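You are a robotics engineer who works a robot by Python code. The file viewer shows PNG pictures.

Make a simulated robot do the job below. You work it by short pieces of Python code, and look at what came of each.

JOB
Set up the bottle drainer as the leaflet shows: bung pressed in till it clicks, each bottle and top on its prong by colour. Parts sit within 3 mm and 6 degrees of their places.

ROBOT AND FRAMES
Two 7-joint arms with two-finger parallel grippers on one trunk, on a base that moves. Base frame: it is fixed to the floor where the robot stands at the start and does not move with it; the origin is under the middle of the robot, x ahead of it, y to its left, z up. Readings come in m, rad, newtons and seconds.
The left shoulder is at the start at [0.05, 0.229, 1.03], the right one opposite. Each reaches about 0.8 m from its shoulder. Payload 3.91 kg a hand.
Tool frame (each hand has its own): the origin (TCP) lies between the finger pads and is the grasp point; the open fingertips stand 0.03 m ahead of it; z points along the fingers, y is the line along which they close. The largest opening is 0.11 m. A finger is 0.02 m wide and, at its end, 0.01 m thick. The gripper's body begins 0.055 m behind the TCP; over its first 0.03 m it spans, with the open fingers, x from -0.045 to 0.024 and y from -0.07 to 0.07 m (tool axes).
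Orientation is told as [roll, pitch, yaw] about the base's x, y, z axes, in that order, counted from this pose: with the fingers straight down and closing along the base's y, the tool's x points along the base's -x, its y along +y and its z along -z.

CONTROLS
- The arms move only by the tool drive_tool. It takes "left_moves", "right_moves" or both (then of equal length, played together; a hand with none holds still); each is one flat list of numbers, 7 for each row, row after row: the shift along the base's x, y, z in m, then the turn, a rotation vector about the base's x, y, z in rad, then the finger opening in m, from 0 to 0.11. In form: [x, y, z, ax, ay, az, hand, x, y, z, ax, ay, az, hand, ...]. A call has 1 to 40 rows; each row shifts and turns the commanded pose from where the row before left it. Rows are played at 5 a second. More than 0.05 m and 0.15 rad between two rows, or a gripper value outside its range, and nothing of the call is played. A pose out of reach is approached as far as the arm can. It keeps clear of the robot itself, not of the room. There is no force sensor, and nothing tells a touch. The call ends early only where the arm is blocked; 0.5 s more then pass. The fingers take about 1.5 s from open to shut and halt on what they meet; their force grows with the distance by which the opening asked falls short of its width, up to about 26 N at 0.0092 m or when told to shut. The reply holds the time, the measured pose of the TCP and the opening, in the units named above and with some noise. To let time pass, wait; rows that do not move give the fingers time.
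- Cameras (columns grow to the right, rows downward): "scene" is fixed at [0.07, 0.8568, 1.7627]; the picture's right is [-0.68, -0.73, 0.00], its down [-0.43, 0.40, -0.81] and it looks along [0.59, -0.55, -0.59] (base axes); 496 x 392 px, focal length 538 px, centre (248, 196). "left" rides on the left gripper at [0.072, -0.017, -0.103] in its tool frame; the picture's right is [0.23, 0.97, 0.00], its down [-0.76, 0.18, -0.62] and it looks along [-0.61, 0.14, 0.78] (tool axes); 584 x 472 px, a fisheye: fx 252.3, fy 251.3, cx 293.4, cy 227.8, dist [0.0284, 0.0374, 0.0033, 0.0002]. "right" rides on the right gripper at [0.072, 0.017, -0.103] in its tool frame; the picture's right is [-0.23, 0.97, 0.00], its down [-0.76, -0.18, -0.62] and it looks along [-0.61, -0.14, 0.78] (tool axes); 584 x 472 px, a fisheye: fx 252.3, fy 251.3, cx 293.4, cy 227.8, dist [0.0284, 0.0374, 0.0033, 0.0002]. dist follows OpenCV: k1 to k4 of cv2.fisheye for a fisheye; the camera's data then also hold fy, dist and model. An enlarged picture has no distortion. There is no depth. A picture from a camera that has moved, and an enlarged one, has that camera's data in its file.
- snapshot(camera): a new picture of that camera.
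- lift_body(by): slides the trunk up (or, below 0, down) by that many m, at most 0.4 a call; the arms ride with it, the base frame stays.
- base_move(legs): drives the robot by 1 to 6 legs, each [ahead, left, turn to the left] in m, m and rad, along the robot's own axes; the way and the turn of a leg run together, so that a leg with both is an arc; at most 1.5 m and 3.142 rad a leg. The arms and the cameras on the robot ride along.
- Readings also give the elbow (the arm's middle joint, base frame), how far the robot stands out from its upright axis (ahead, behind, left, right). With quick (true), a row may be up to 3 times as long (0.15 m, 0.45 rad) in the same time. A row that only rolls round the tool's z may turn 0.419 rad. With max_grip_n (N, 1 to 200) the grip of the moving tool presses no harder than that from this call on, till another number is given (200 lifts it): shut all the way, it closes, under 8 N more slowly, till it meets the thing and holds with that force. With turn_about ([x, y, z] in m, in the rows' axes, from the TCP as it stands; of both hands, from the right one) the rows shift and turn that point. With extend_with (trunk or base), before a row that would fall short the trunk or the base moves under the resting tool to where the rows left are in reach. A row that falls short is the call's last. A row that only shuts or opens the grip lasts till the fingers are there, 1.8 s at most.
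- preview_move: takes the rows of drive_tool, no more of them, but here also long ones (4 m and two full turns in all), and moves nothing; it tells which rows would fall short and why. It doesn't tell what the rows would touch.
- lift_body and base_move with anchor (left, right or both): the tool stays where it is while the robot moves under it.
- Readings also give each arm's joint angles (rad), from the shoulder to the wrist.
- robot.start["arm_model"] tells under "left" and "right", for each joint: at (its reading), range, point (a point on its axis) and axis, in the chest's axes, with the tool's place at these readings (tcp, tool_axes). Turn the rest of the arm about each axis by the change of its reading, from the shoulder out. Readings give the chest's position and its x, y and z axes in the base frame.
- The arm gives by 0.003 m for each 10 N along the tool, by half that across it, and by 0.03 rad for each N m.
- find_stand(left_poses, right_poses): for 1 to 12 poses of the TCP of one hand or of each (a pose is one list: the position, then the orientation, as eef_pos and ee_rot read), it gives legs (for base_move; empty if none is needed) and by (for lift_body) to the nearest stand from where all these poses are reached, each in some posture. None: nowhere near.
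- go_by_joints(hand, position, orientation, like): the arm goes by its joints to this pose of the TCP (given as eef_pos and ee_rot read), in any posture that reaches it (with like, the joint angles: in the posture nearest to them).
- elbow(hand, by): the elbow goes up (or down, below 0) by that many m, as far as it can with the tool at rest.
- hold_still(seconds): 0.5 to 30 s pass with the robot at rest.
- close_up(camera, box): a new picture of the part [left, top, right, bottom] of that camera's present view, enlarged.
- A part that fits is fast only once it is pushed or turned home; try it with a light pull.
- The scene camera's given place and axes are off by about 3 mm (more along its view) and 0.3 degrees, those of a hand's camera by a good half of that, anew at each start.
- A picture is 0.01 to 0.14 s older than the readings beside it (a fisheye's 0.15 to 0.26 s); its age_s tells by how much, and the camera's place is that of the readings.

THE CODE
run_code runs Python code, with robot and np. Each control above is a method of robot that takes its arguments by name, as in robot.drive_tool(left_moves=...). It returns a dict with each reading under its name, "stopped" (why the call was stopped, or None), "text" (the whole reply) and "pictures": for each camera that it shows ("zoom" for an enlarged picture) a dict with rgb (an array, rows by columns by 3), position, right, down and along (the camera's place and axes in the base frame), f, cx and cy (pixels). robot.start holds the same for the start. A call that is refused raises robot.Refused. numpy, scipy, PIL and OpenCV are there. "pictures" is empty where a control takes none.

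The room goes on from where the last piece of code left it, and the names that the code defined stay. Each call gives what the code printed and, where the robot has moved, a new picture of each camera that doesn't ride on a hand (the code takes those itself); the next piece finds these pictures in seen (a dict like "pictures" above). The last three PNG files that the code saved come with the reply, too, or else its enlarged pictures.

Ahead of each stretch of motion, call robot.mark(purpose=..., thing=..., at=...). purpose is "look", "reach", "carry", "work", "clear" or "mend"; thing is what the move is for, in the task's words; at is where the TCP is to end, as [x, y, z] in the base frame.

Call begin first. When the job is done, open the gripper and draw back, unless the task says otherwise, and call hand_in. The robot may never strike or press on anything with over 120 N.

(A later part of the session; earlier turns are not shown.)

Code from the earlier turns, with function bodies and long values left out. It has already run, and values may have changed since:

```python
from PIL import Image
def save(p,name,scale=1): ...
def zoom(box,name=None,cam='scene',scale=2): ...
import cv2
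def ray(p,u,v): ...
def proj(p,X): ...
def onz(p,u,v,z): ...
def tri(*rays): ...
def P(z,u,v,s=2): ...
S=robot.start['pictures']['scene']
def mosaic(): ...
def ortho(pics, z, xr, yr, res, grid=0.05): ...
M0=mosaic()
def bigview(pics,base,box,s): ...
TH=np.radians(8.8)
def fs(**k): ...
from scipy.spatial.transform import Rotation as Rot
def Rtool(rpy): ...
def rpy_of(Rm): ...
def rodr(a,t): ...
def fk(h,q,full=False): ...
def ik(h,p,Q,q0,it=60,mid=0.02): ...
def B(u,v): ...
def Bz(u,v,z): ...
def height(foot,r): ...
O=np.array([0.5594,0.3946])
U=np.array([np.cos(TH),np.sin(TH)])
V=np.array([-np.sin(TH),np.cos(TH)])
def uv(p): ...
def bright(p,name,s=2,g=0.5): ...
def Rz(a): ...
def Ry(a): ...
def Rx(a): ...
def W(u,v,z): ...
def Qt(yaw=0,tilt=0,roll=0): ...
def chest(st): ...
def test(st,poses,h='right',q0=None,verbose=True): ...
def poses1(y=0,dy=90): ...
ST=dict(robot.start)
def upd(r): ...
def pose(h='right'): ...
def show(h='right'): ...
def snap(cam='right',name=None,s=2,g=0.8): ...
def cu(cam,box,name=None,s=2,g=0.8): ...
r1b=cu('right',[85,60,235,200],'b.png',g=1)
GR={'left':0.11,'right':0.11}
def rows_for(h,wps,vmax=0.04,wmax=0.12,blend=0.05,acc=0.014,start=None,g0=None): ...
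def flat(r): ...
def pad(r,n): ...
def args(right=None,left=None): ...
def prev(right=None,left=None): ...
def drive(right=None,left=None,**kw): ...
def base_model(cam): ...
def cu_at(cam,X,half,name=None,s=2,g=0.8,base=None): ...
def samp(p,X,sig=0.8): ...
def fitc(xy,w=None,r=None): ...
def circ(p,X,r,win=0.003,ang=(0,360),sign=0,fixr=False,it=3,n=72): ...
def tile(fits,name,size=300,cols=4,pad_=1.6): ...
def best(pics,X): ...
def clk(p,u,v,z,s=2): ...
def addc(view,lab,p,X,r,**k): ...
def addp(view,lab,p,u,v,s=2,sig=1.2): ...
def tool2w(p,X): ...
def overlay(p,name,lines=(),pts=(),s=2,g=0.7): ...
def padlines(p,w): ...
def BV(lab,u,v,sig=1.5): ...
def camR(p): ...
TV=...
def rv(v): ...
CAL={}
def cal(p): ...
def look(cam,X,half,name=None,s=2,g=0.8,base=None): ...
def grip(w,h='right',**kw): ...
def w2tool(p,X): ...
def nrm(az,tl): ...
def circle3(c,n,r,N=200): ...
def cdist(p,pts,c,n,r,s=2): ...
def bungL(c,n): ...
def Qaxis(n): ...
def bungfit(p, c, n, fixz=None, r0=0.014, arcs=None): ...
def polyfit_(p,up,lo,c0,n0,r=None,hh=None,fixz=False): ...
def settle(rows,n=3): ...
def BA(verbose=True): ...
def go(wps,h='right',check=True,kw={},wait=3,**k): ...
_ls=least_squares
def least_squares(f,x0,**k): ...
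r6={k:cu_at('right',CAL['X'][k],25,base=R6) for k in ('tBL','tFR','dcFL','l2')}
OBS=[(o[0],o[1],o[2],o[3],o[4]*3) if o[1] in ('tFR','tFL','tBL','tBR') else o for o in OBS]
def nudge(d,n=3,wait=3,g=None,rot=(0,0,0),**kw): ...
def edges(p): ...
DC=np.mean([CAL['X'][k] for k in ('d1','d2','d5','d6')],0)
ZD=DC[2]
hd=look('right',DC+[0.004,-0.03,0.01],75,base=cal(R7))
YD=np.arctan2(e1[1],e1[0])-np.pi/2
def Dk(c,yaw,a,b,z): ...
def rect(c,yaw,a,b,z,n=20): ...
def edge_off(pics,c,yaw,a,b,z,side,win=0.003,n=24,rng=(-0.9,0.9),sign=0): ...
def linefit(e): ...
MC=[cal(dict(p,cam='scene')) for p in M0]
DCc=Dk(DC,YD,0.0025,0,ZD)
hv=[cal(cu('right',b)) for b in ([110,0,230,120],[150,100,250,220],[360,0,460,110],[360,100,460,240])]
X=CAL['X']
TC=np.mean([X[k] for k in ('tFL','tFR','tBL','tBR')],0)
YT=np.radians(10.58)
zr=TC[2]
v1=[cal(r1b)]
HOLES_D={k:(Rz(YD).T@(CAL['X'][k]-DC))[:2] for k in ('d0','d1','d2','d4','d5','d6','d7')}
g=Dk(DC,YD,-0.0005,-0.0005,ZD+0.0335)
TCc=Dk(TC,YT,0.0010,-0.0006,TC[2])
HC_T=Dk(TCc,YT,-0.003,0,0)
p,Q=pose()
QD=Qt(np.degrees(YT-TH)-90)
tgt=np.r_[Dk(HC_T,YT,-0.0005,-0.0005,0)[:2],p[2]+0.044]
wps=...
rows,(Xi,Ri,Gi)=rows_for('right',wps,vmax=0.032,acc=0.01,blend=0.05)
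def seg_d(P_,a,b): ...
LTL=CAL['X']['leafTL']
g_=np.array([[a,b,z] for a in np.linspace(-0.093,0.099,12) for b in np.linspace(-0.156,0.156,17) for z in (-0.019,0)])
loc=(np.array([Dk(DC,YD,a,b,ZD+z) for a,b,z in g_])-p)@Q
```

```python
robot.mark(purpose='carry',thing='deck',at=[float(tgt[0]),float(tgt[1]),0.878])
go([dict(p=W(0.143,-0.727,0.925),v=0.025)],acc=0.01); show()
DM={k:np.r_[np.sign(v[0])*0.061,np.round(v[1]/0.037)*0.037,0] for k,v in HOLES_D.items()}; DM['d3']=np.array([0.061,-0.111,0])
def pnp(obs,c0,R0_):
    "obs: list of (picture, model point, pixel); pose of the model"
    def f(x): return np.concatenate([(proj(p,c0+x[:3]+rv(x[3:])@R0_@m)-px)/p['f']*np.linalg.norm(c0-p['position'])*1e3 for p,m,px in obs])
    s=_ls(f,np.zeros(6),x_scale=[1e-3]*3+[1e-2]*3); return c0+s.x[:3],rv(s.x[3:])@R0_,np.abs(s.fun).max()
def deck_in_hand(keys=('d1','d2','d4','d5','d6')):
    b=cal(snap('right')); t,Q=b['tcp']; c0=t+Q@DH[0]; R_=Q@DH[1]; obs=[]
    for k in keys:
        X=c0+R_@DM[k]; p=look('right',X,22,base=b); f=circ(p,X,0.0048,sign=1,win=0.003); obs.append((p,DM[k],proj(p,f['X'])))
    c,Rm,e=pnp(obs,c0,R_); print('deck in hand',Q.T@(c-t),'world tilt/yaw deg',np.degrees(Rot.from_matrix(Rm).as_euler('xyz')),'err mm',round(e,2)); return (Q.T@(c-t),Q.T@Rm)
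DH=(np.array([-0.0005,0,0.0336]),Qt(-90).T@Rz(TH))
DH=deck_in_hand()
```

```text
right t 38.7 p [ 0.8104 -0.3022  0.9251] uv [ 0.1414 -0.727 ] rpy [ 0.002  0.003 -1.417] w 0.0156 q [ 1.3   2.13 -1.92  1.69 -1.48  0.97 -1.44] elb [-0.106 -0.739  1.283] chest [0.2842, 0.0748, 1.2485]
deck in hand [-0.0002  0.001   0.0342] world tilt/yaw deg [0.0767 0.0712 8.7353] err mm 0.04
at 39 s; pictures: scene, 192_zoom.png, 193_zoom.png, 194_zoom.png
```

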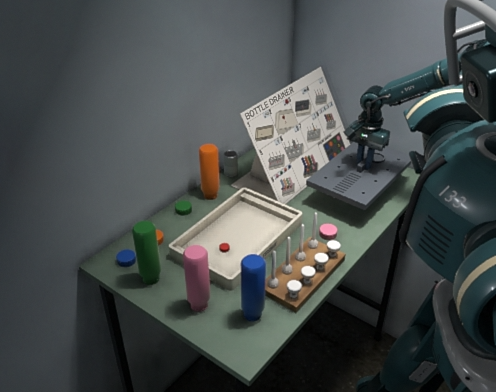

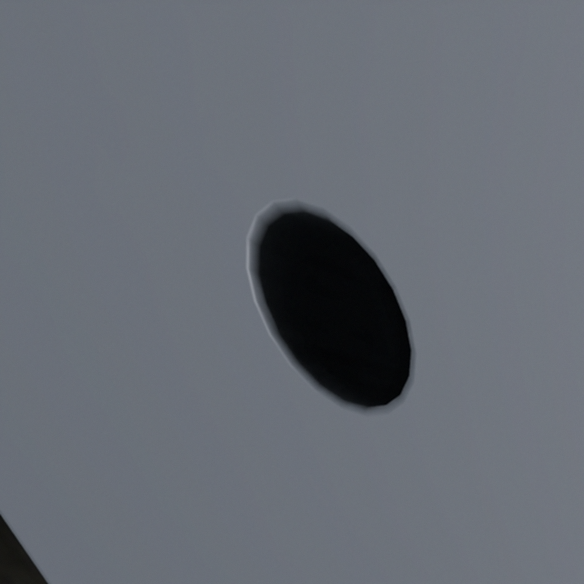

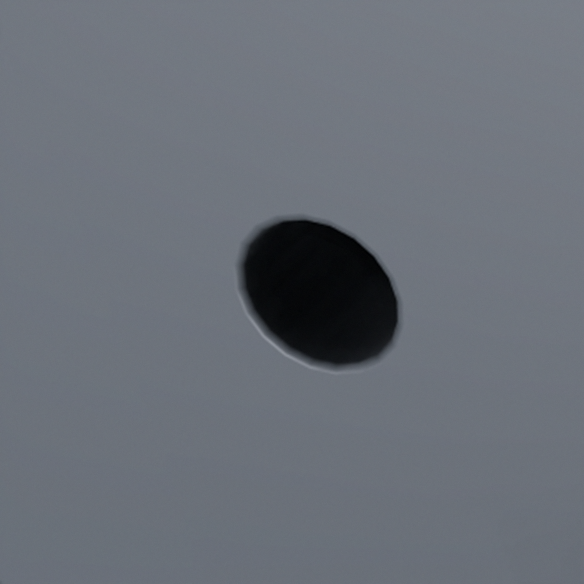

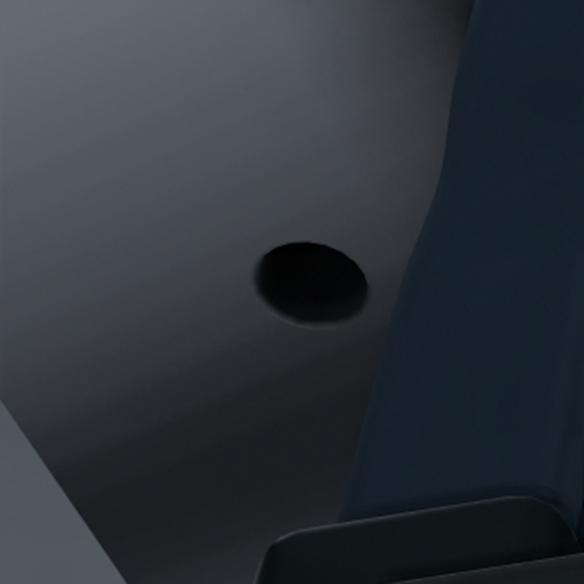

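```python
def tcp_for(c,Rm,H): Q=Rm@H[1].T; return c-Q@H[0],Q
tp,QD=tcp_for(np.r_[HC_T[:2],0.8635],Rz(YT),DH); print(tp,rpy_of(QD))
go([dict(p=W(0.148,-0.722,0.968),v=0.025),dict(p=W(0.20,-0.63,1.012)),dict(p=W(0.245,-0.335,1.012),Q=QD,b=0.03),dict(p=np.r_[tp[:2],0.97],b=0.03),dict(p=tp,v=0.018)],vmax=0.032,acc=0.01,blend=0.05); show()
DH=deck_in_hand()
def deck_scene(c,Rm,keys):
    obs=[]
    for k in keys:
        X=c+Rm@DM[k]; p=look('scene',X,30); f=circ(p,X,0.0044,sign=1,win=0.003); obs.append((p,DM[k],proj(p,f['X']))); print(k,np.round((f['X']-X)*1e3,2),round(f['r']*1e3,2),round(f['res']*1e3,2))
    return obs
t,Q=pose(); c=t+Q@DH[0]; Rm=Q@DH[1]; print('deck by reading',c,'target',HC_T)
sA=look('scene',TCc+[0,0.03,0.02],80,'a.png',g=0.7)
R9=snap('right','b.png',g=0.7)
```

```text
[0.9016 0.1136 0.8977] [ 0.0033  0.0017 -1.3846]
right t 43.8 p [0.9022 0.1137 0.8979] uv [ 0.2958 -0.33  ] rpy [ 0.007  0.001 -1.392] w 0.0156 q [ 1.11  1.07 -1.44  1.45 -1.77  1.27 -0.59] elb [ 0.129 -0.562  1.18 ] chest [0.2851, 0.0743, 1.2506]
deck in hand [-0.0002  0.001   0.0342] world tilt/yaw deg [-0.0079 -0.2709 10.2715] err mm 0.11
deck by reading [0.9035 0.1138 0.8638] target [0.9028 0.1137 0.    ]
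at 44 s; pictures: scene, a.png, b.png
```

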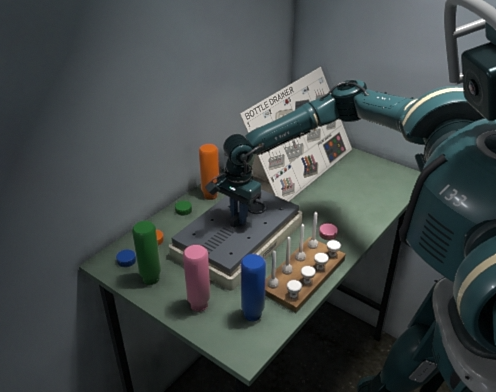

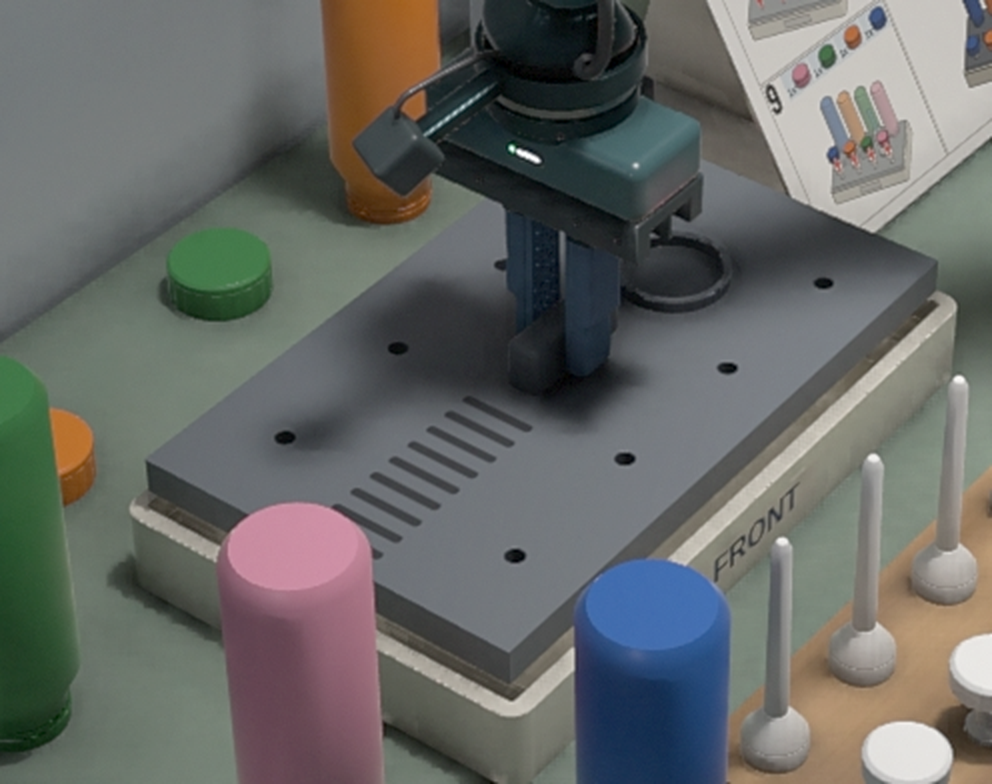

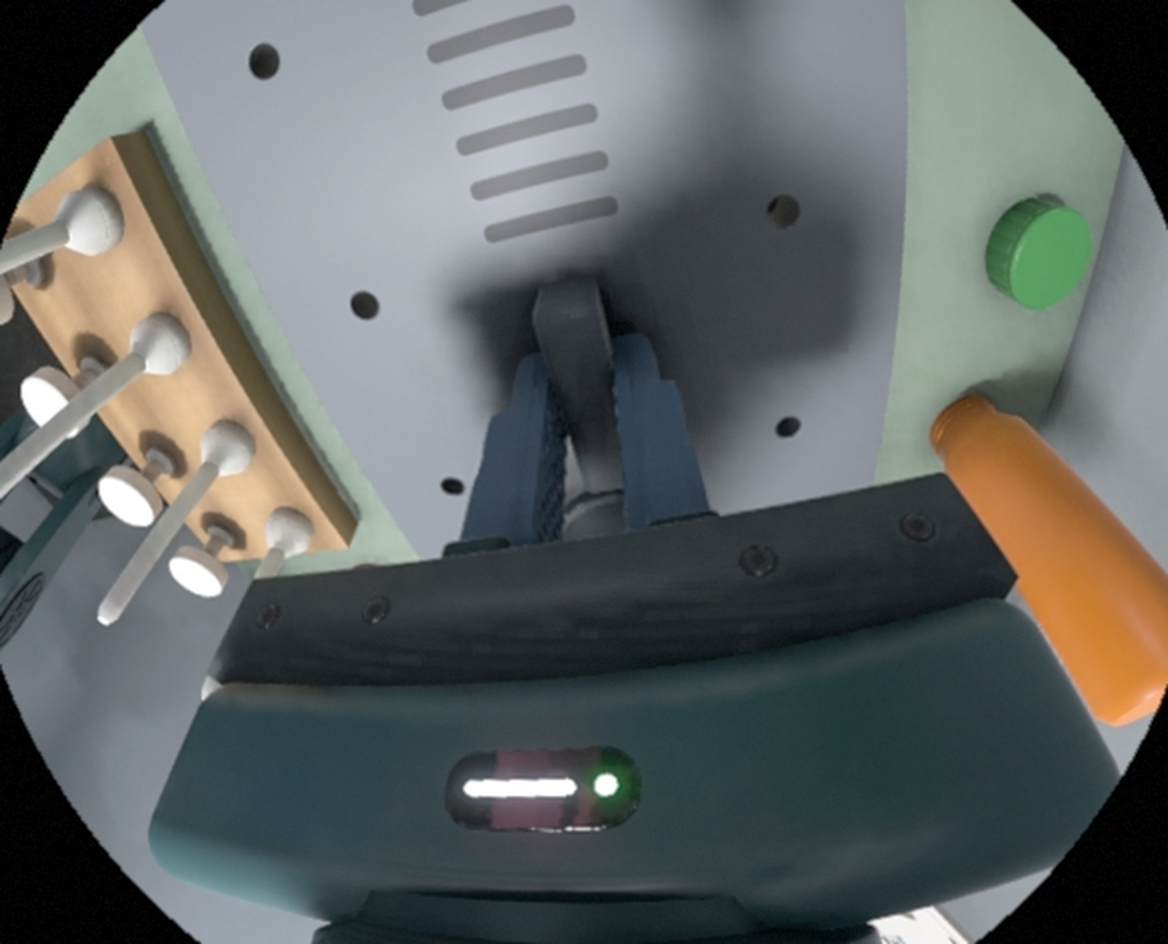

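```python
TV['V9']=(R9['tcp'],R9); fits=[]; b=cal(R9)
def obs_circ(view,cam,lab,X,r,half,base=None,**k):
    p=cu_at(cam,X,half,base=base if cam!='scene' else cal(dict(S,cam='scene'))); X0=onz(p,*proj(cal(p),X),X[2]); return addc(view,lab,p,X0,r,**k)
for k in ('d0','d1','d4','d5','d6','d7'): obs_circ('S','scene','k'+k,c+Rm@DM[k],0.0044,30,sign=1,win=0.003)
for k in ('d1','d2','d4','d5','d6'): obs_circ('V9','right','k'+k,c+Rm@DM[k],0.0048,22,b,sign=1,win=0.002)
for k in ('s2','s3'): obs_circ('V9','right',k,CAL['X'][k],0.0173,30,b,sign=-1,win=0.003)
GC=onz(b,1050/2,257/2,0.8195); print(GC)
obs_circ('V9','right','gcap',GC,0.025,40,b,win=0.003); obs_circ('S','scene','gcap',GC,0.025,25,win=0.003)
tile(fits,'a.png',size=240,cols=5,pad_=1.5)
BA(False)
ks=[k for k in DM if 'k'+k in CAL['X']]; A_=np.array([DM[k] for k in ks]); B_=np.array([CAL['X']['k'+k] for k in ks])
Rk,_=Rot.align_vectors(B_-B_.mean(0),A_-A_.mean(0)); ck=B_.mean(0)-Rk.apply(A_.mean(0)); print('deck',ck,np.degrees(Rk.as_euler('xyz')))
MC=[cal(dict(p,cam='scene')) for p in M0]
for sd_ in 'FBLR': print('tray',sd_,linefit(edge_off(MC,TCc,YT,0.097,0.1573,TC[2],sd_,sign=1)))
print({k:CAL['X'][k] for k in ('tFL','tFR','tBL','tBR','th')})
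```

```text
[1.1084 0.1461 0.8195]
scene d [-0.9408  3.8409  2.886  -2.1889 -0.4145  2.6709] sd [1.5485 1.2623 1.6796 0.8995 1.0954 1.0469]
hand d [-0.2625 -1.5445  2.9437 -0.0931 -2.8721 -4.4433] sd [0.2859 0.1597 0.5559 0.916  1.0743 0.993 ] he [ 0.0719  0.0157 -0.1009]
finger [ 0.1976 -0.1058 -0.2856] rms 0.47118646563909
big [] fing [ 0.4  0.3 -0.2  0.3  0.   0.3  0.   0.   0.2  0.1 -0.2 -0.6 -0.7 -0.6  0.1  0.3  0.5  0.4  0.  -0.1 -0.1  0.2]
V0 [-0.1  0.1  0.1  0.4  0.7  1. ]
V1 [-1.  -0.2  0.  -0.1  1.9  0.5]
V2 [ 0.   0.9  0.5  1.3 -2.5 -0. ]
V4 [ 1.2 -0.1  0.8 -1.4  6.   7.4]
V5 [-0.  -0.  -0.  -0.8 -0.1 -1.9]
V6 [-0.2 -1.1  0.3  0.1 -0.8 -0.6]
V7 [ 0.9  0.4 -0.4 -0.1 -0.8 -1.3]
V9 [ 0.2 -0.2 -0.1 -0.5 -0.2  2. ]
deck [0.9037 0.1136 0.8632] [-0.1455  0.1106 10.296 ]
tray F [-0.   -0.05  0.15 22.  ]
tray B [ 0.12  0.03  0.03 24.  ]
tray L [-0.04  0.04  0.15 22.  ]
tray R [-0.01 -0.06  0.04 24.  ]
{'tFL': array([0.7807, 0.2508, 0.8376]), 'tFR': array([ 0.839 , -0.0577,  0.8376]), 'tBL': array([0.97  , 0.2869, 0.8376]), 'tBR': array([ 1.0284, -0.0211,  0.8376]), 'th': array([0.8933, 0.1745, 0.8078])}
at 44 s; pictures: a.png
```

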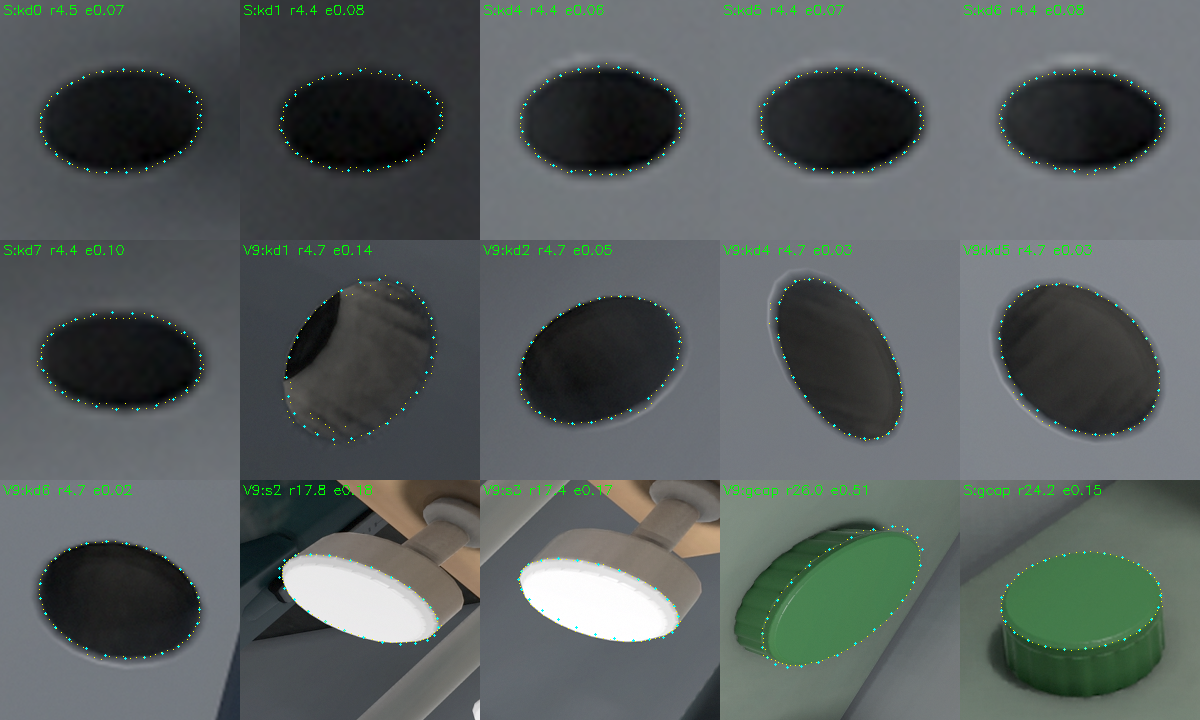

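```python
OBS=[o for o in OBS if not (o[0]=='V9' and o[1]=='gcap')]
pm=best(MC,CAL['X']['tBR']); 
top=clk(pm,910-744,172,0.8376,s=1.5); print('rim',top,'ledge',height(top,ray(pm,(908-744)/1.5,202/1.5)))
z0=ST['right_eef_pos'][2]
rows=np.array([[-0.0005,0.0,-0.002,0,0,0.0025,0],[-0.0004,0.0001,-0.002,0,0,0.0024,0]]+[[0,0,-0.003,0,0,0,0]]*5+[[0,0,-0.0015,0,0,0,0]])
drive(right=settle(rows,3)); show(); print('went',ST['right_eef_pos'][2]-z0,'of',rows[:,2].sum())
DH2=deck_in_hand()
sA=look('scene',TCc+[0,0.02,0.0],80,'a.png',g=0.7)
```

```text
rim [ 1.0287 -0.0224  0.8376] ledge [ 1.0289 -0.0221  0.8255]
right t 46.1 p [0.9018 0.1143 0.887 ] uv [ 0.2955 -0.3294] rpy [ 0.027  0.002 -1.39 ] w 0.0159 q [ 1.08  1.06 -1.44  1.44 -1.8   1.23 -0.58] elb [ 0.125 -0.56   1.177] chest [0.2824, 0.0739, 1.2519]
went -0.01090000000000002 of -0.0205
deck in hand [-0.0002  0.0013  0.0339] world tilt/yaw deg [ 0.1765 -2.5752 10.3213] err mm 0.09
at 46 s; pictures: scene, a.png
```

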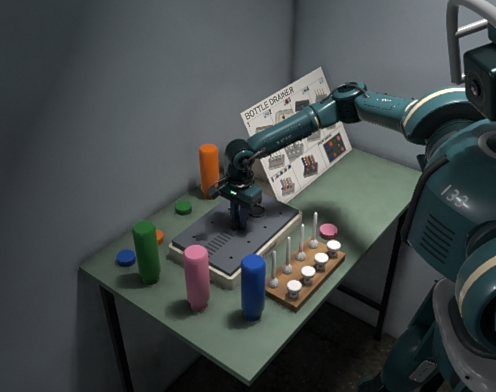

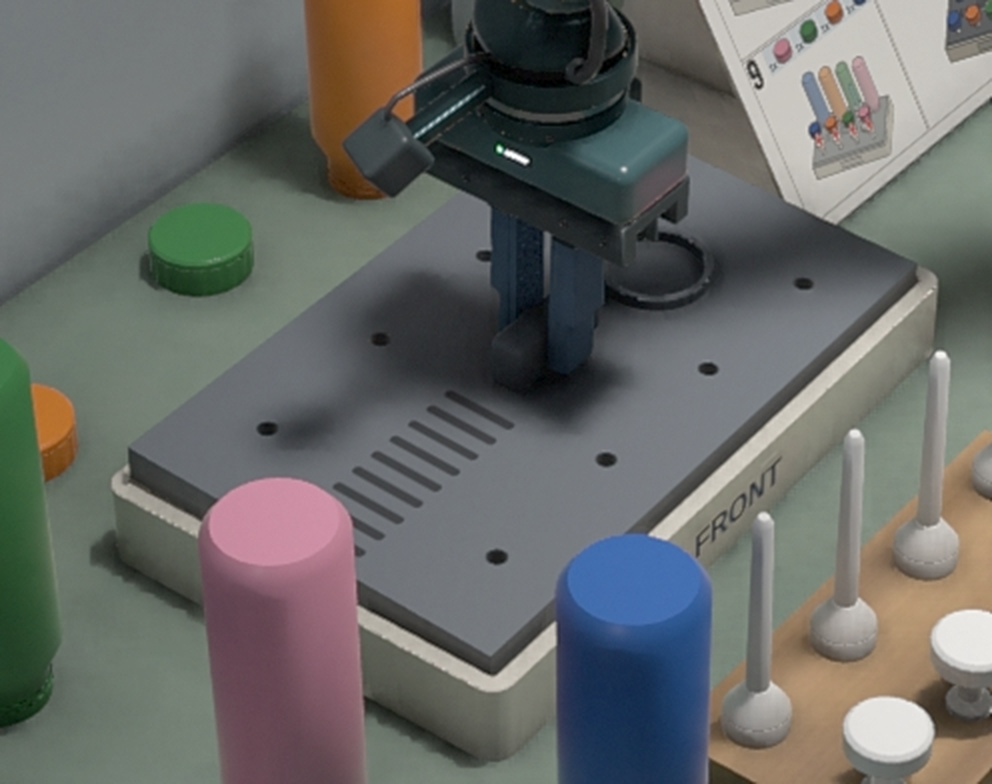

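```python
t,Q=pose(); c=t+Q@DH2[0]; Rm=Q@DH2[1]; print(c,np.degrees(Rot.from_matrix(Rm).as_euler('xyz')))
obs=deck_scene(c,Rm,('d0','d1','d4','d5','d6','d7'))
def deckL(c,Rm): return [c+rect(np.array([0.003,0,0]),0,0.0958,0.1562,z,30)@Rm.T for z in (0,-0.017)]
ims=[overlay(look('scene',CAL['X'][k]+[0,0,0.005],20),None,deckL(c,Rm)[:1]+[rect(TCc,YT,0.097,0.1573,TC[2],60)],s=1.5,g=0.6) for k in ('tBL','tBR','tFL','tFR')]
Image.fromarray(np.vstack([np.hstack(ims[:2]),np.hstack(ims[2:])])).save('a.png')
```

```text
[0.904  0.1146 0.8532] [ 0.2234 -2.532  10.3096]
d0 [-2.05  0.35  0.  ] 4.58 0.09
d1 [-1.56  0.3   0.  ] 4.52 0.13
d4 [-2.    0.38  0.  ] 4.57 0.07
d5 [-1.62  0.27  0.  ] 4.57 0.09
d6 [-1.37  0.15  0.  ] 4.57 0.09
d7 [-0.77 -0.16  0.  ] 4.52 0.11
at 46 s; pictures: a.png
```

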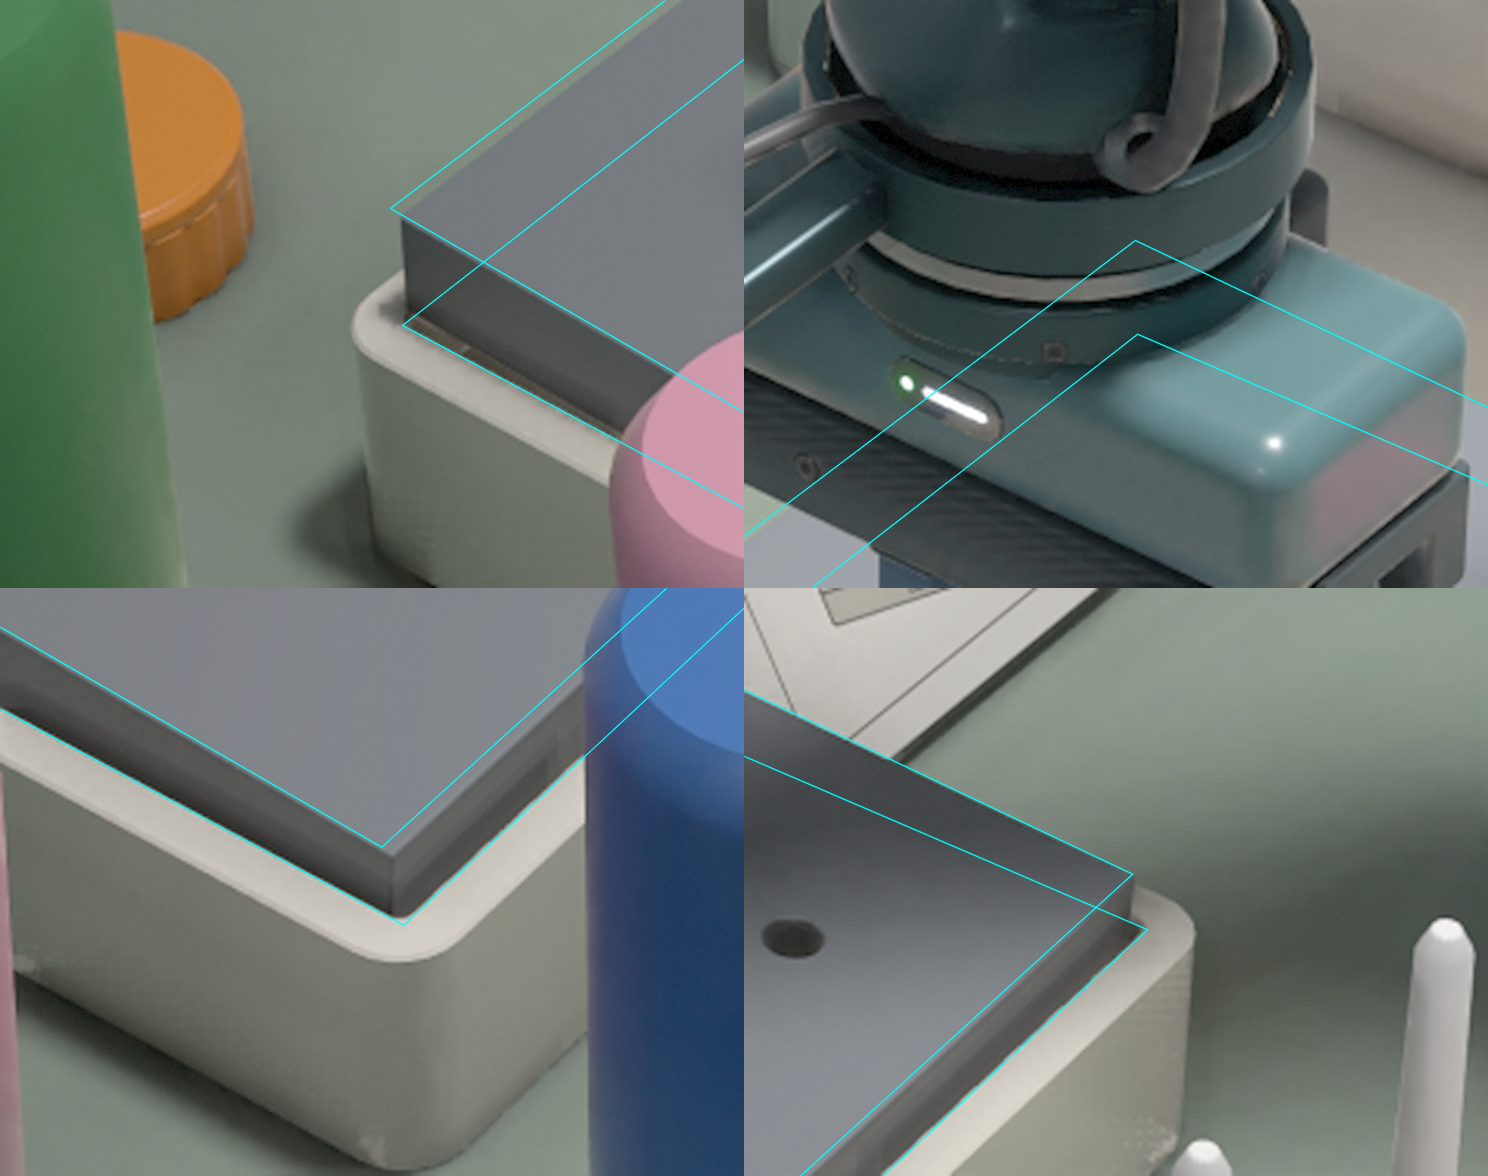

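```python
robot.mark(purpose='mend',thing='deck',at=[float(tp[0]),float(tp[1]),0.878])
d=Rz(YT)@[-0.002,-0.0008,0]
rows=np.array([[0,0,0.004,0,0,0,0],[d[0]/2,d[1]/2,0.0035,0,0,0,0],[d[0]/2,d[1]/2,0.0,0,0,0,0],[0,0,-0.0015,0,0,0,0],[0,0,-0.002,0,0,0,0],[0,0,-0.002,0,0,0,0],[0,0,-0.0015,0,0,0,0]])
drive(right=settle(rows,3)); show()
DH2=deck_in_hand()
sA=look('scene',TCc+[0,0.02,0.0],80,'a.png',g=0.7)
```

```text
right t 48.2 p [0.9015 0.114  0.887 ] uv [ 0.2951 -0.3296] rpy [ 0.028  0.002 -1.39 ] w 0.0159 q [ 1.12  1.07 -1.48  1.45 -1.78  1.22 -0.57] elb [ 0.125 -0.561  1.178] chest [0.2828, 0.0737, 1.2489]
deck in hand [-0.0002  0.0013  0.0339] world tilt/yaw deg [ 0.1248 -2.5295 10.3843] err mm 0.09
at 48 s; pictures: scene, a.png
```

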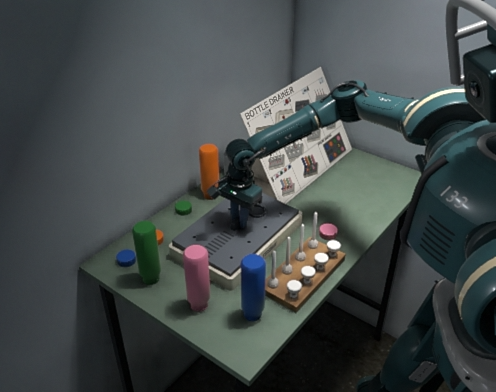

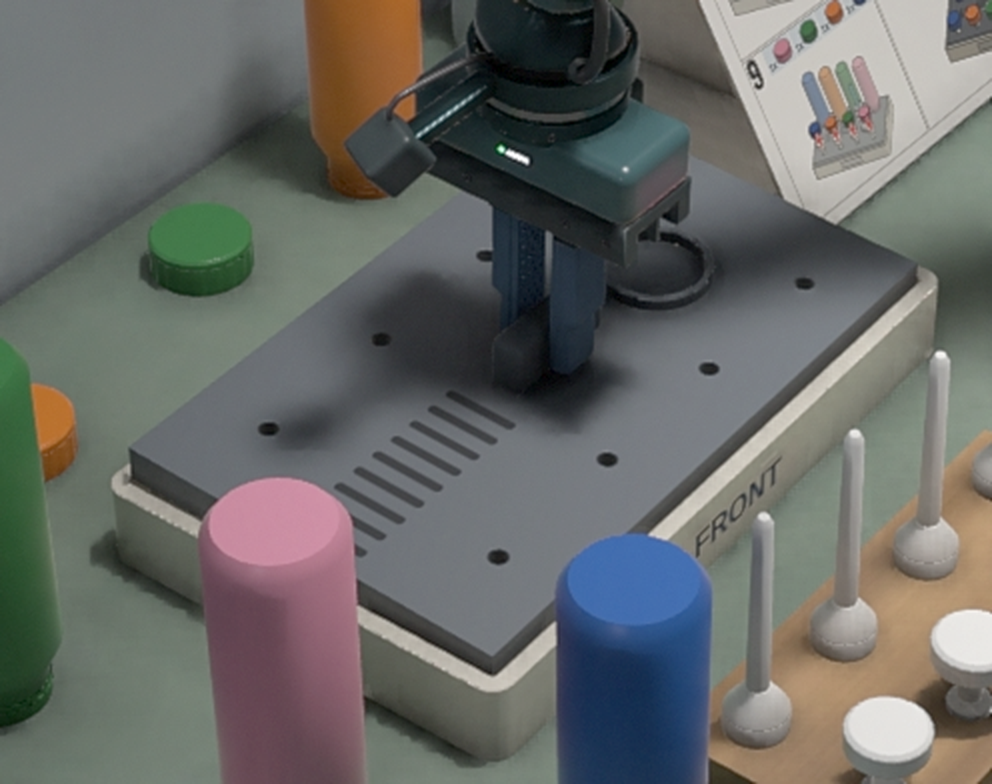

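```python
t,Q=pose(); c=t+Q@DH2[0]; Rm=Q@DH2[1]; print(c,np.degrees(Rot.from_matrix(Rm).as_euler('xyz')))
obs=deck_scene(c,Rm,('d0','d1','d4','d5','d6','d7'))
ims=[overlay(look('scene',CAL['X'][k]+[0,0,0.005],12),None,[],s=1.5,g=0.5) for k in ('tBL','tFL','tFR')]
pm=best(MC,CAL['X']['tBL']); u,v=proj(pm,CAL['X']['tBL']); ims.append(cv2.resize((np.clip(pm['rgb']/255.,0,1)**0.6*255).astype(np.uint8)[int(v)-57:int(v)+57,int(u)-72:int(u)+72],(744,588),interpolation=cv2.INTER_CUBIC))
Image.fromarray(np.vstack([np.hstack(ims[:2]),np.hstack(ims[2:])])).save('a.png')
p6=cal(r6['tBL']); overlay(p6,'b.png',[rect(TCc,YT,0.097,0.1573,TC[2],200),rect(TCc,YT,0.097,0.1573,0.8255,200)],g=0.9)
R10=snap('right','c.png',g=0.7)
```

```text
[0.9038 0.1142 0.8532] [ 0.1471 -2.4774 10.3601]
d0 [-2.03  0.26  0.  ] 4.57 0.05
d1 [-1.52  0.29  0.  ] 4.52 0.15
d4 [-2.01  0.27  0.  ] 4.57 0.07
d5 [-1.62  0.21  0.  ] 4.56 0.08
d6 [-1.49  0.22  0.  ] 4.55 0.1
d7 [-0.85  0.08  0.  ] 4.54 0.08
at 48 s; pictures: a.png, b.png, c.png
```

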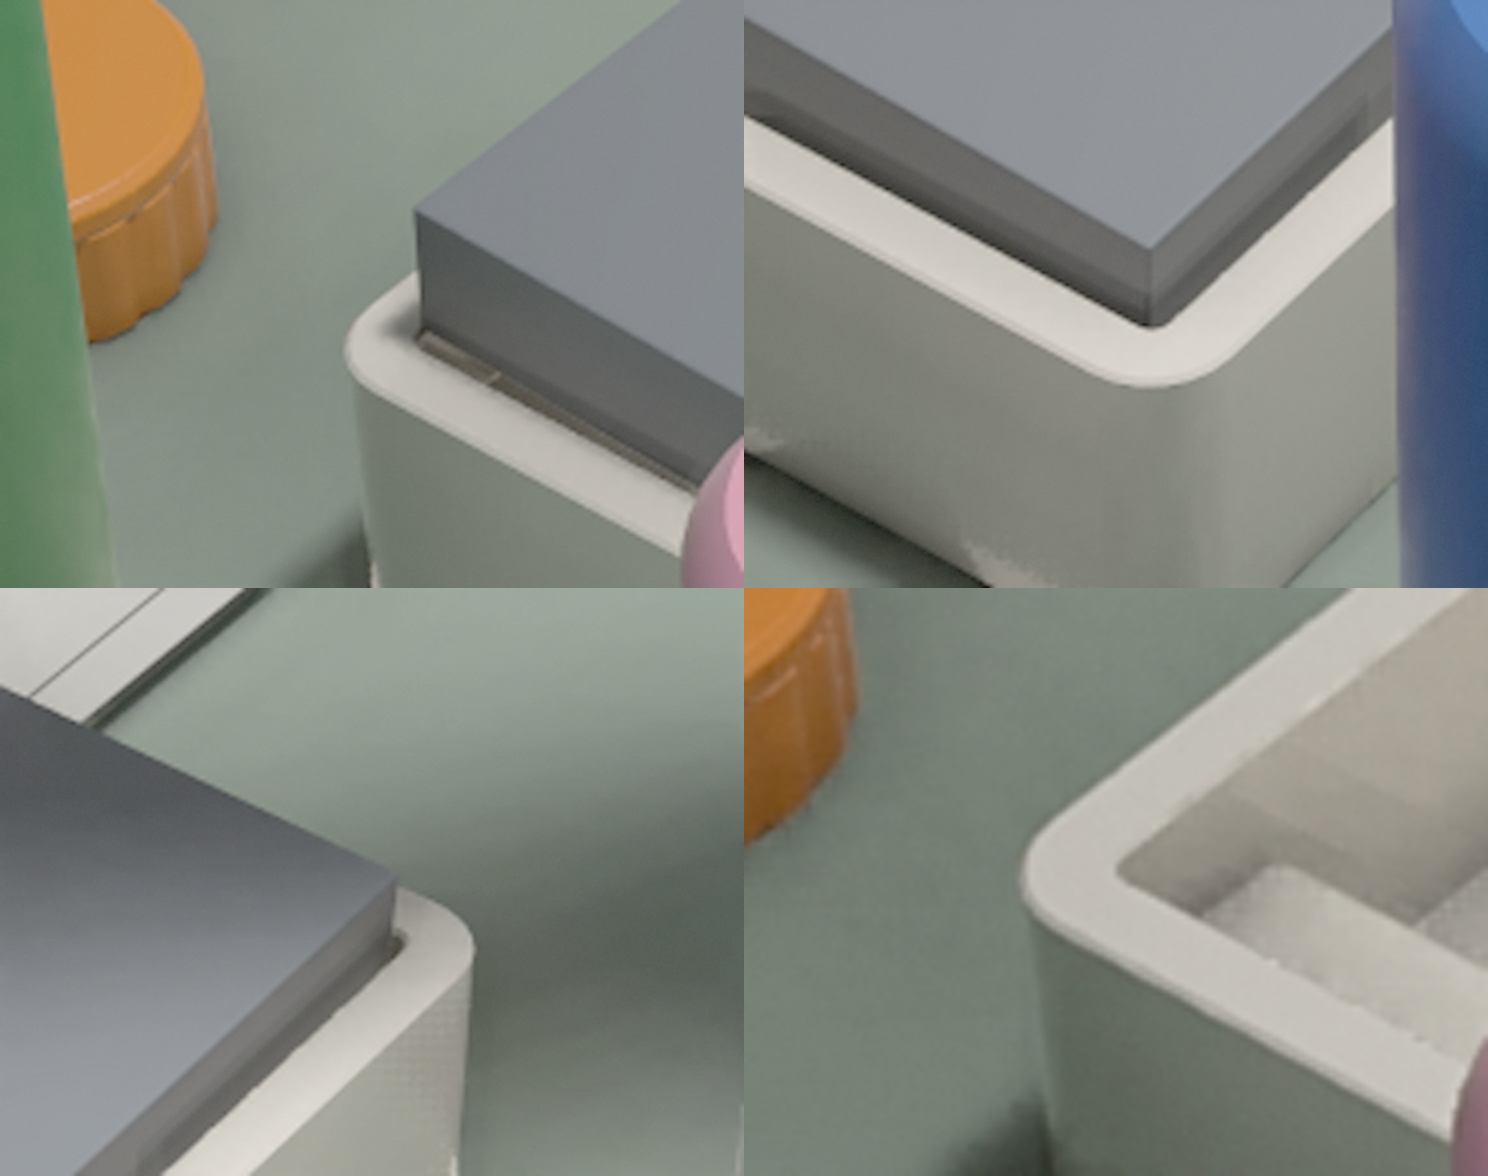

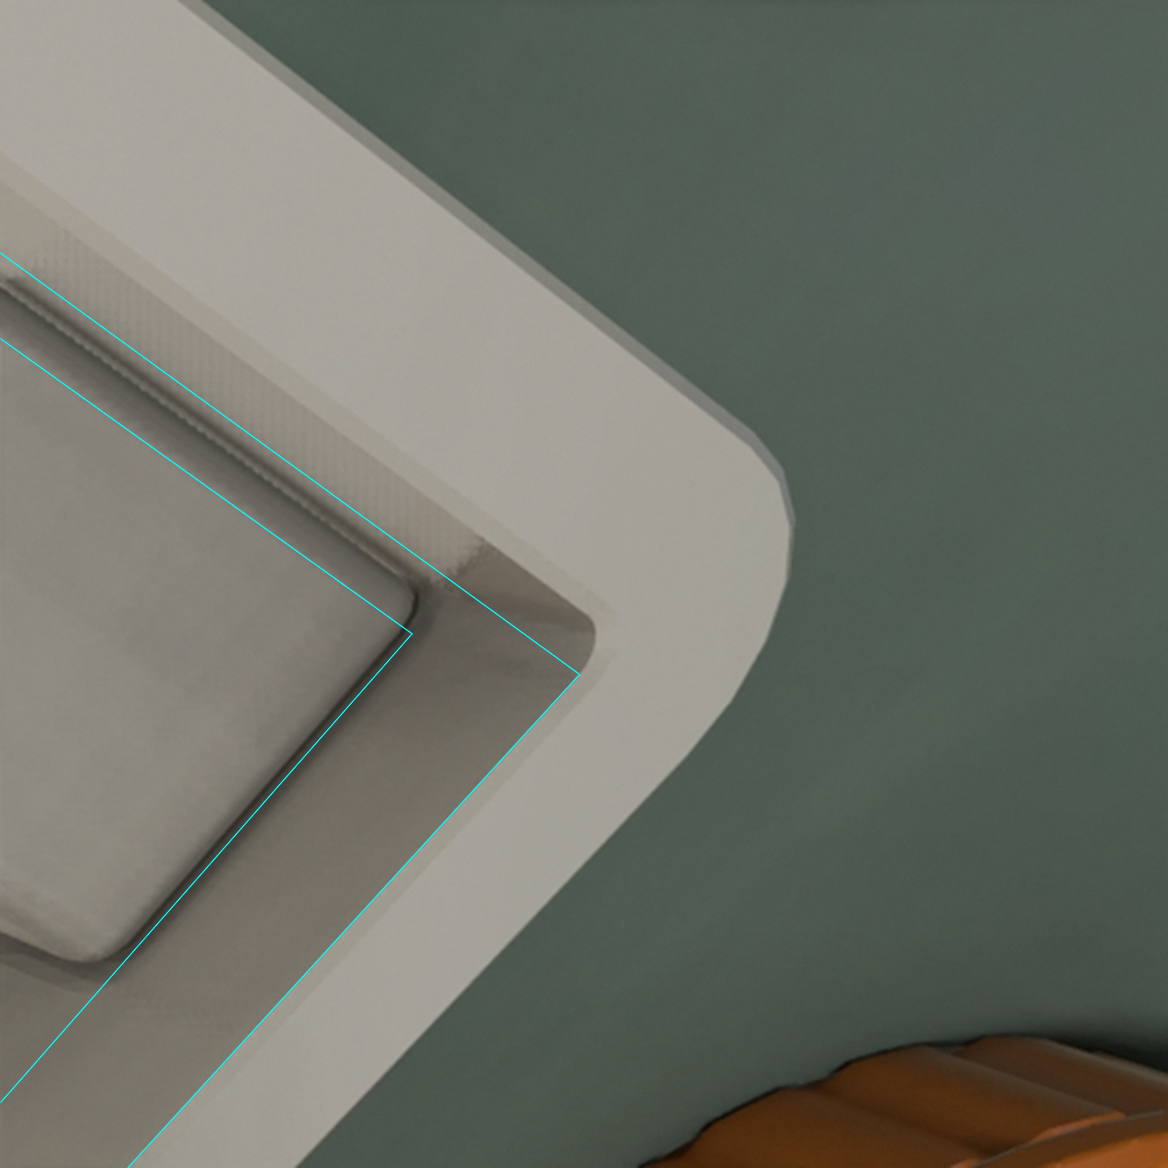

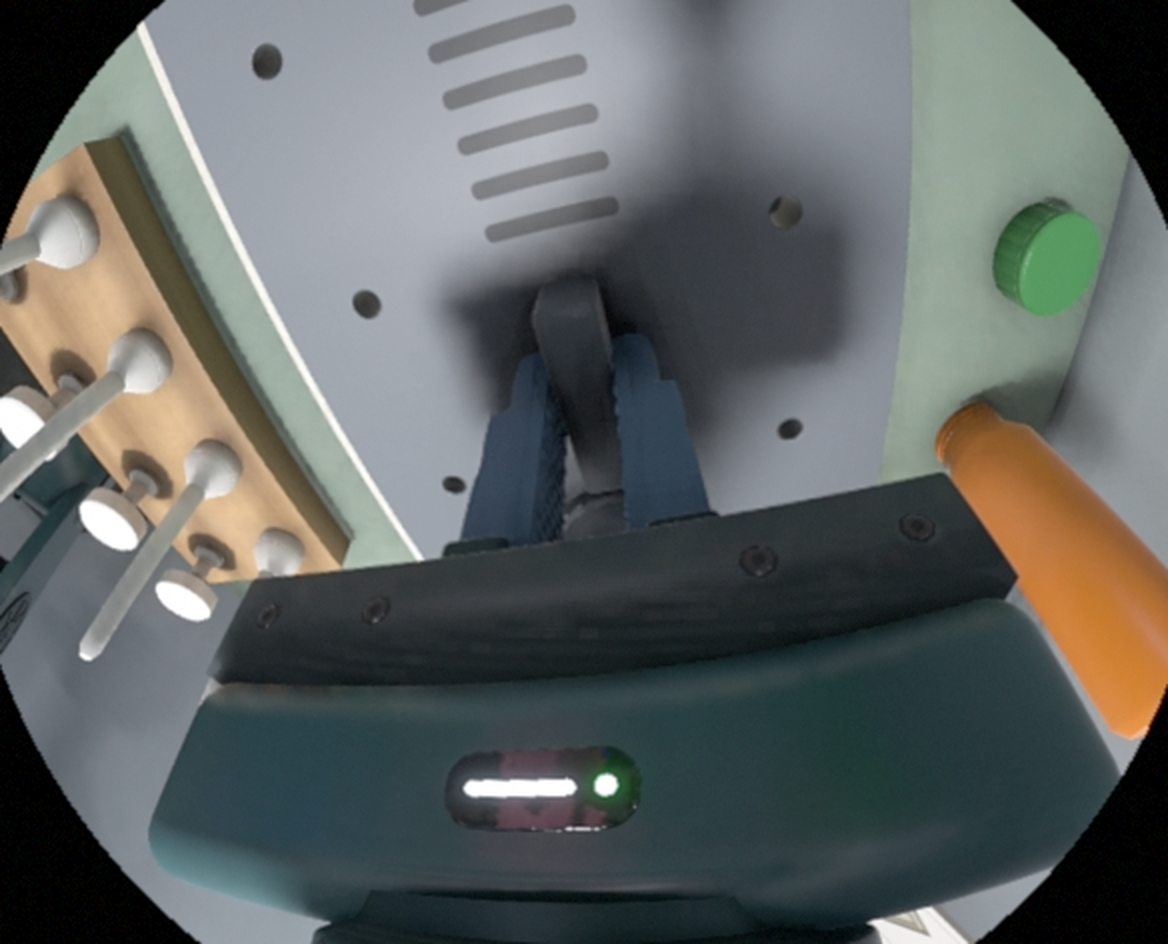

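```python
ea=Rz(YT)@[1,0,0]; eb=Rz(YT)@[0,1,0]; ez=np.array([0,0,1.])
def row(a=0,b=0,z=0,rb=0,g=None): return np.r_[a*ea+b*eb+z*ez,rb*eb,GR['right'] if g is None else g]
rows=np.array([row(a=-0.0019/4,z=0.003,rb=-0.035/4)]*4+[row(a=-0.001,z=0.0005),row(),row(z=-0.0015),row(z=-0.002),row(z=-0.0015)])
drive(right=settle(rows,3)); show()
DH2=deck_in_hand(); t,Q=pose(); c=t+Q@DH2[0]; Rm=Q@DH2[1]; print(c,'back edge top z',(c+Rm@[0.099,0,0])[2],'front',(c+Rm@[-0.093,0,0])[2])
ims=[overlay(look('scene',CAL['X'][k]+[0,0,0.005],12),None,[],s=1,g=0.5) for k in ('tBL','tFL','tFR')]
Image.fromarray(np.hstack(ims)).save('a.png')
```

```text
right t 50.7 p [0.8984 0.1133 0.8862] uv [ 0.292  -0.3299] rpy [ 0.038  0.002 -1.386] w 0.0156 q [ 1.11  1.08 -1.48  1.48 -1.8   1.22 -0.55] elb [ 0.123 -0.563  1.179] chest [0.2859, 0.0743, 1.2498]
deck in hand [-0.0002  0.0011  0.0338] world tilt/yaw deg [ 0.1623 -2.3    10.6248] err mm 0.09
[0.9008 0.1136 0.8524] back edge top z 0.8562878572178526 front 0.8488224176366354
at 51 s; pictures: scene, a.png
```

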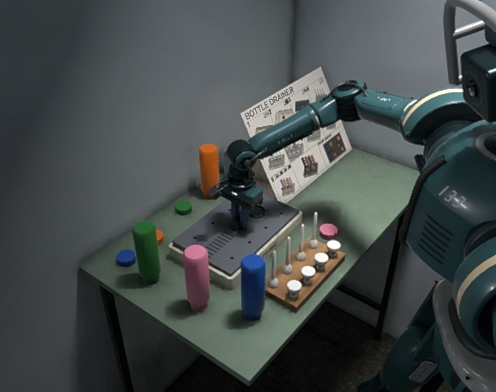

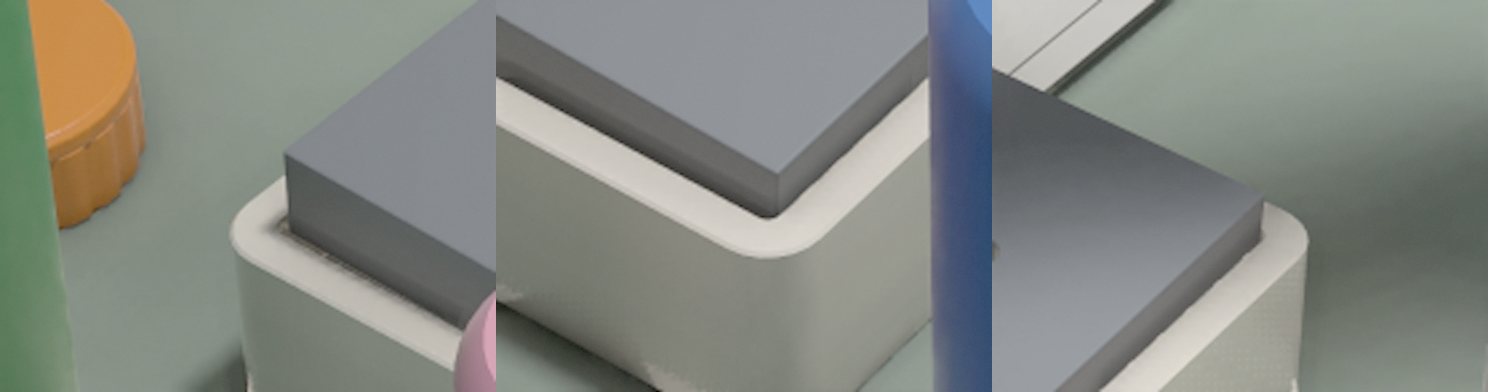

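```python
robot.mark(purpose='carry',thing='deck',at=[float(tp[0]),float(tp[1]),0.878])
rows=np.array([row(z=-0.002)]+[row(a=0.0022/4,z=-0.0015,rb=0.037/4)]*4+[row(z=-0.001)])
drive(right=settle(rows,3)); show()
DH2=deck_in_hand(); t,Q=pose(); c=t+Q@DH2[0]; Rm=Q@DH2[1]; print(c,'back edge top z',(c+Rm@[0.099,0,0])[2],'front',(c+Rm@[-0.093,0,0])[2])
ims=[overlay(look('scene',CAL['X'][k]+[0,0,0.005],12),None,[],s=1,g=0.5) for k in ('tBL','tFL','tFR')]
Image.fromarray(np.hstack(ims)).save('a.png')
```

```text
right t 52.6 p [0.9001 0.1142 0.8818] uv [ 0.2938 -0.3292] rpy [ 0.006  0.002 -1.387] w 0.0156 q [ 1.11  1.06 -1.48  1.43 -1.76  1.23 -0.59] elb [ 0.127 -0.555  1.176] chest [0.2833, 0.0739, 1.2498]
deck in hand [-0.0001  0.001   0.0337] world tilt/yaw deg [-0.0177  0.1035 10.6059] err mm 0.11
[0.9012 0.1144 0.8481] back edge top z 0.8479191843961931 front 0.8483020964279608
at 53 s; pictures: scene, a.png
```

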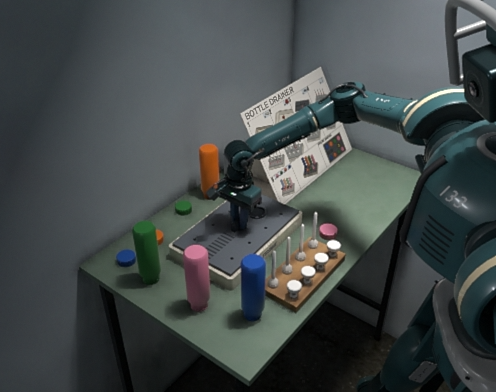

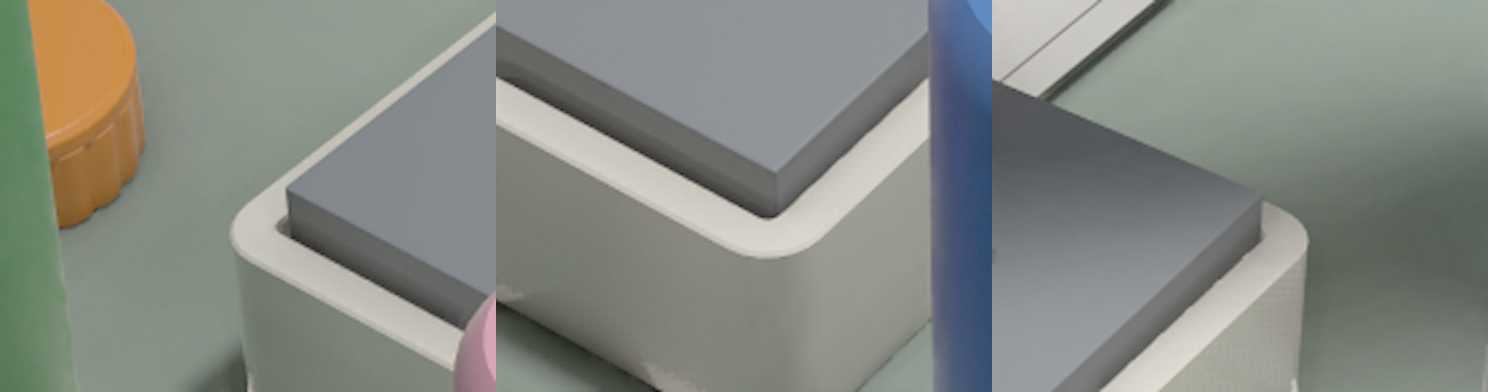

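```python
obs=deck_scene(c,Rm,('d0','d1','d4','d5','d6','d7'))
R11=snap('right','a.png',g=0.9); b=cal(R11); tt,QQ=b['tcp']; cc=tt+QQ@DH2[0]; RR=QQ@DH2[1]; yw=np.arctan2(RR[1,0],RR[0,0]); cD=cc+RR@[0.003,0,0]; print(cc,np.degrees(Rot.from_matrix(RR).as_euler('xyz')))
hv=[cal(cu('right',bx)) for bx in ([60,0,160,100],[95,80,195,180],[135,170,235,270],[410,0,510,100],[410,80,510,180],[400,150,500,250])]
for sd_ in 'FB':
    print(sd_,'deck edge',linefit(edge_off(hv,cD,yw,0.096,0.156,cD[2],sd_,rng=(-0.1,0.7),win=0.002,sign=1)),'tray outer',linefit(edge_off(hv,cD,yw,0.1045,0.156,cD[2]-0.0102,sd_,rng=(-0.1,0.7),win=0.003,sign=-1)))
MC=[cal(dict(p,cam='scene')) for p in M0]
for sd_ in 'FBLR': print('tray outer (scene)',sd_,linefit(edge_off(MC,TCc,YT,0.1035,0.164,TC[2],sd_,sign=-1)))
Image.fromarray(np.hstack([overlay(hv[1],None,s=1.2),overlay(hv[4],None,s=1.2)])).save('b.png')
```

```text
d0 [ 0.13 -0.26  0.  ] 4.43 0.14
d1 [ 0.07 -0.01  0.  ] 4.35 0.17
d4 [ 0.14 -0.35  0.  ] 4.53 0.07
d5 [ 0.19 -0.33  0.  ] 4.51 0.07
d6 [-0.01 -0.18  0.  ] 4.51 0.07
d7 [ 0.05 -0.2   0.  ] 4.47 0.12
[0.9012 0.1142 0.8482] [-0.0177  0.1035 10.6059]
F deck edge [-0.25 -0.02  0.01 24.  ] tray outer [ 0.36 -0.11  0.01 24.  ]
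B deck edge [-0.18  0.05  0.01 24.  ] tray outer [ 1.59  0.19  0.02 24.  ]
tray outer (scene) F [ 1.26 -0.04  0.03 24.  ]
tray outer (scene) B [ 1.76  0.01  0.03 24.  ]
tray outer (scene) L [ 1.23  0.01  0.07 22.  ]
tray outer (scene) R [ 1.66 -0.    0.03 24.  ]
at 53 s; pictures: a.png, b.png
```

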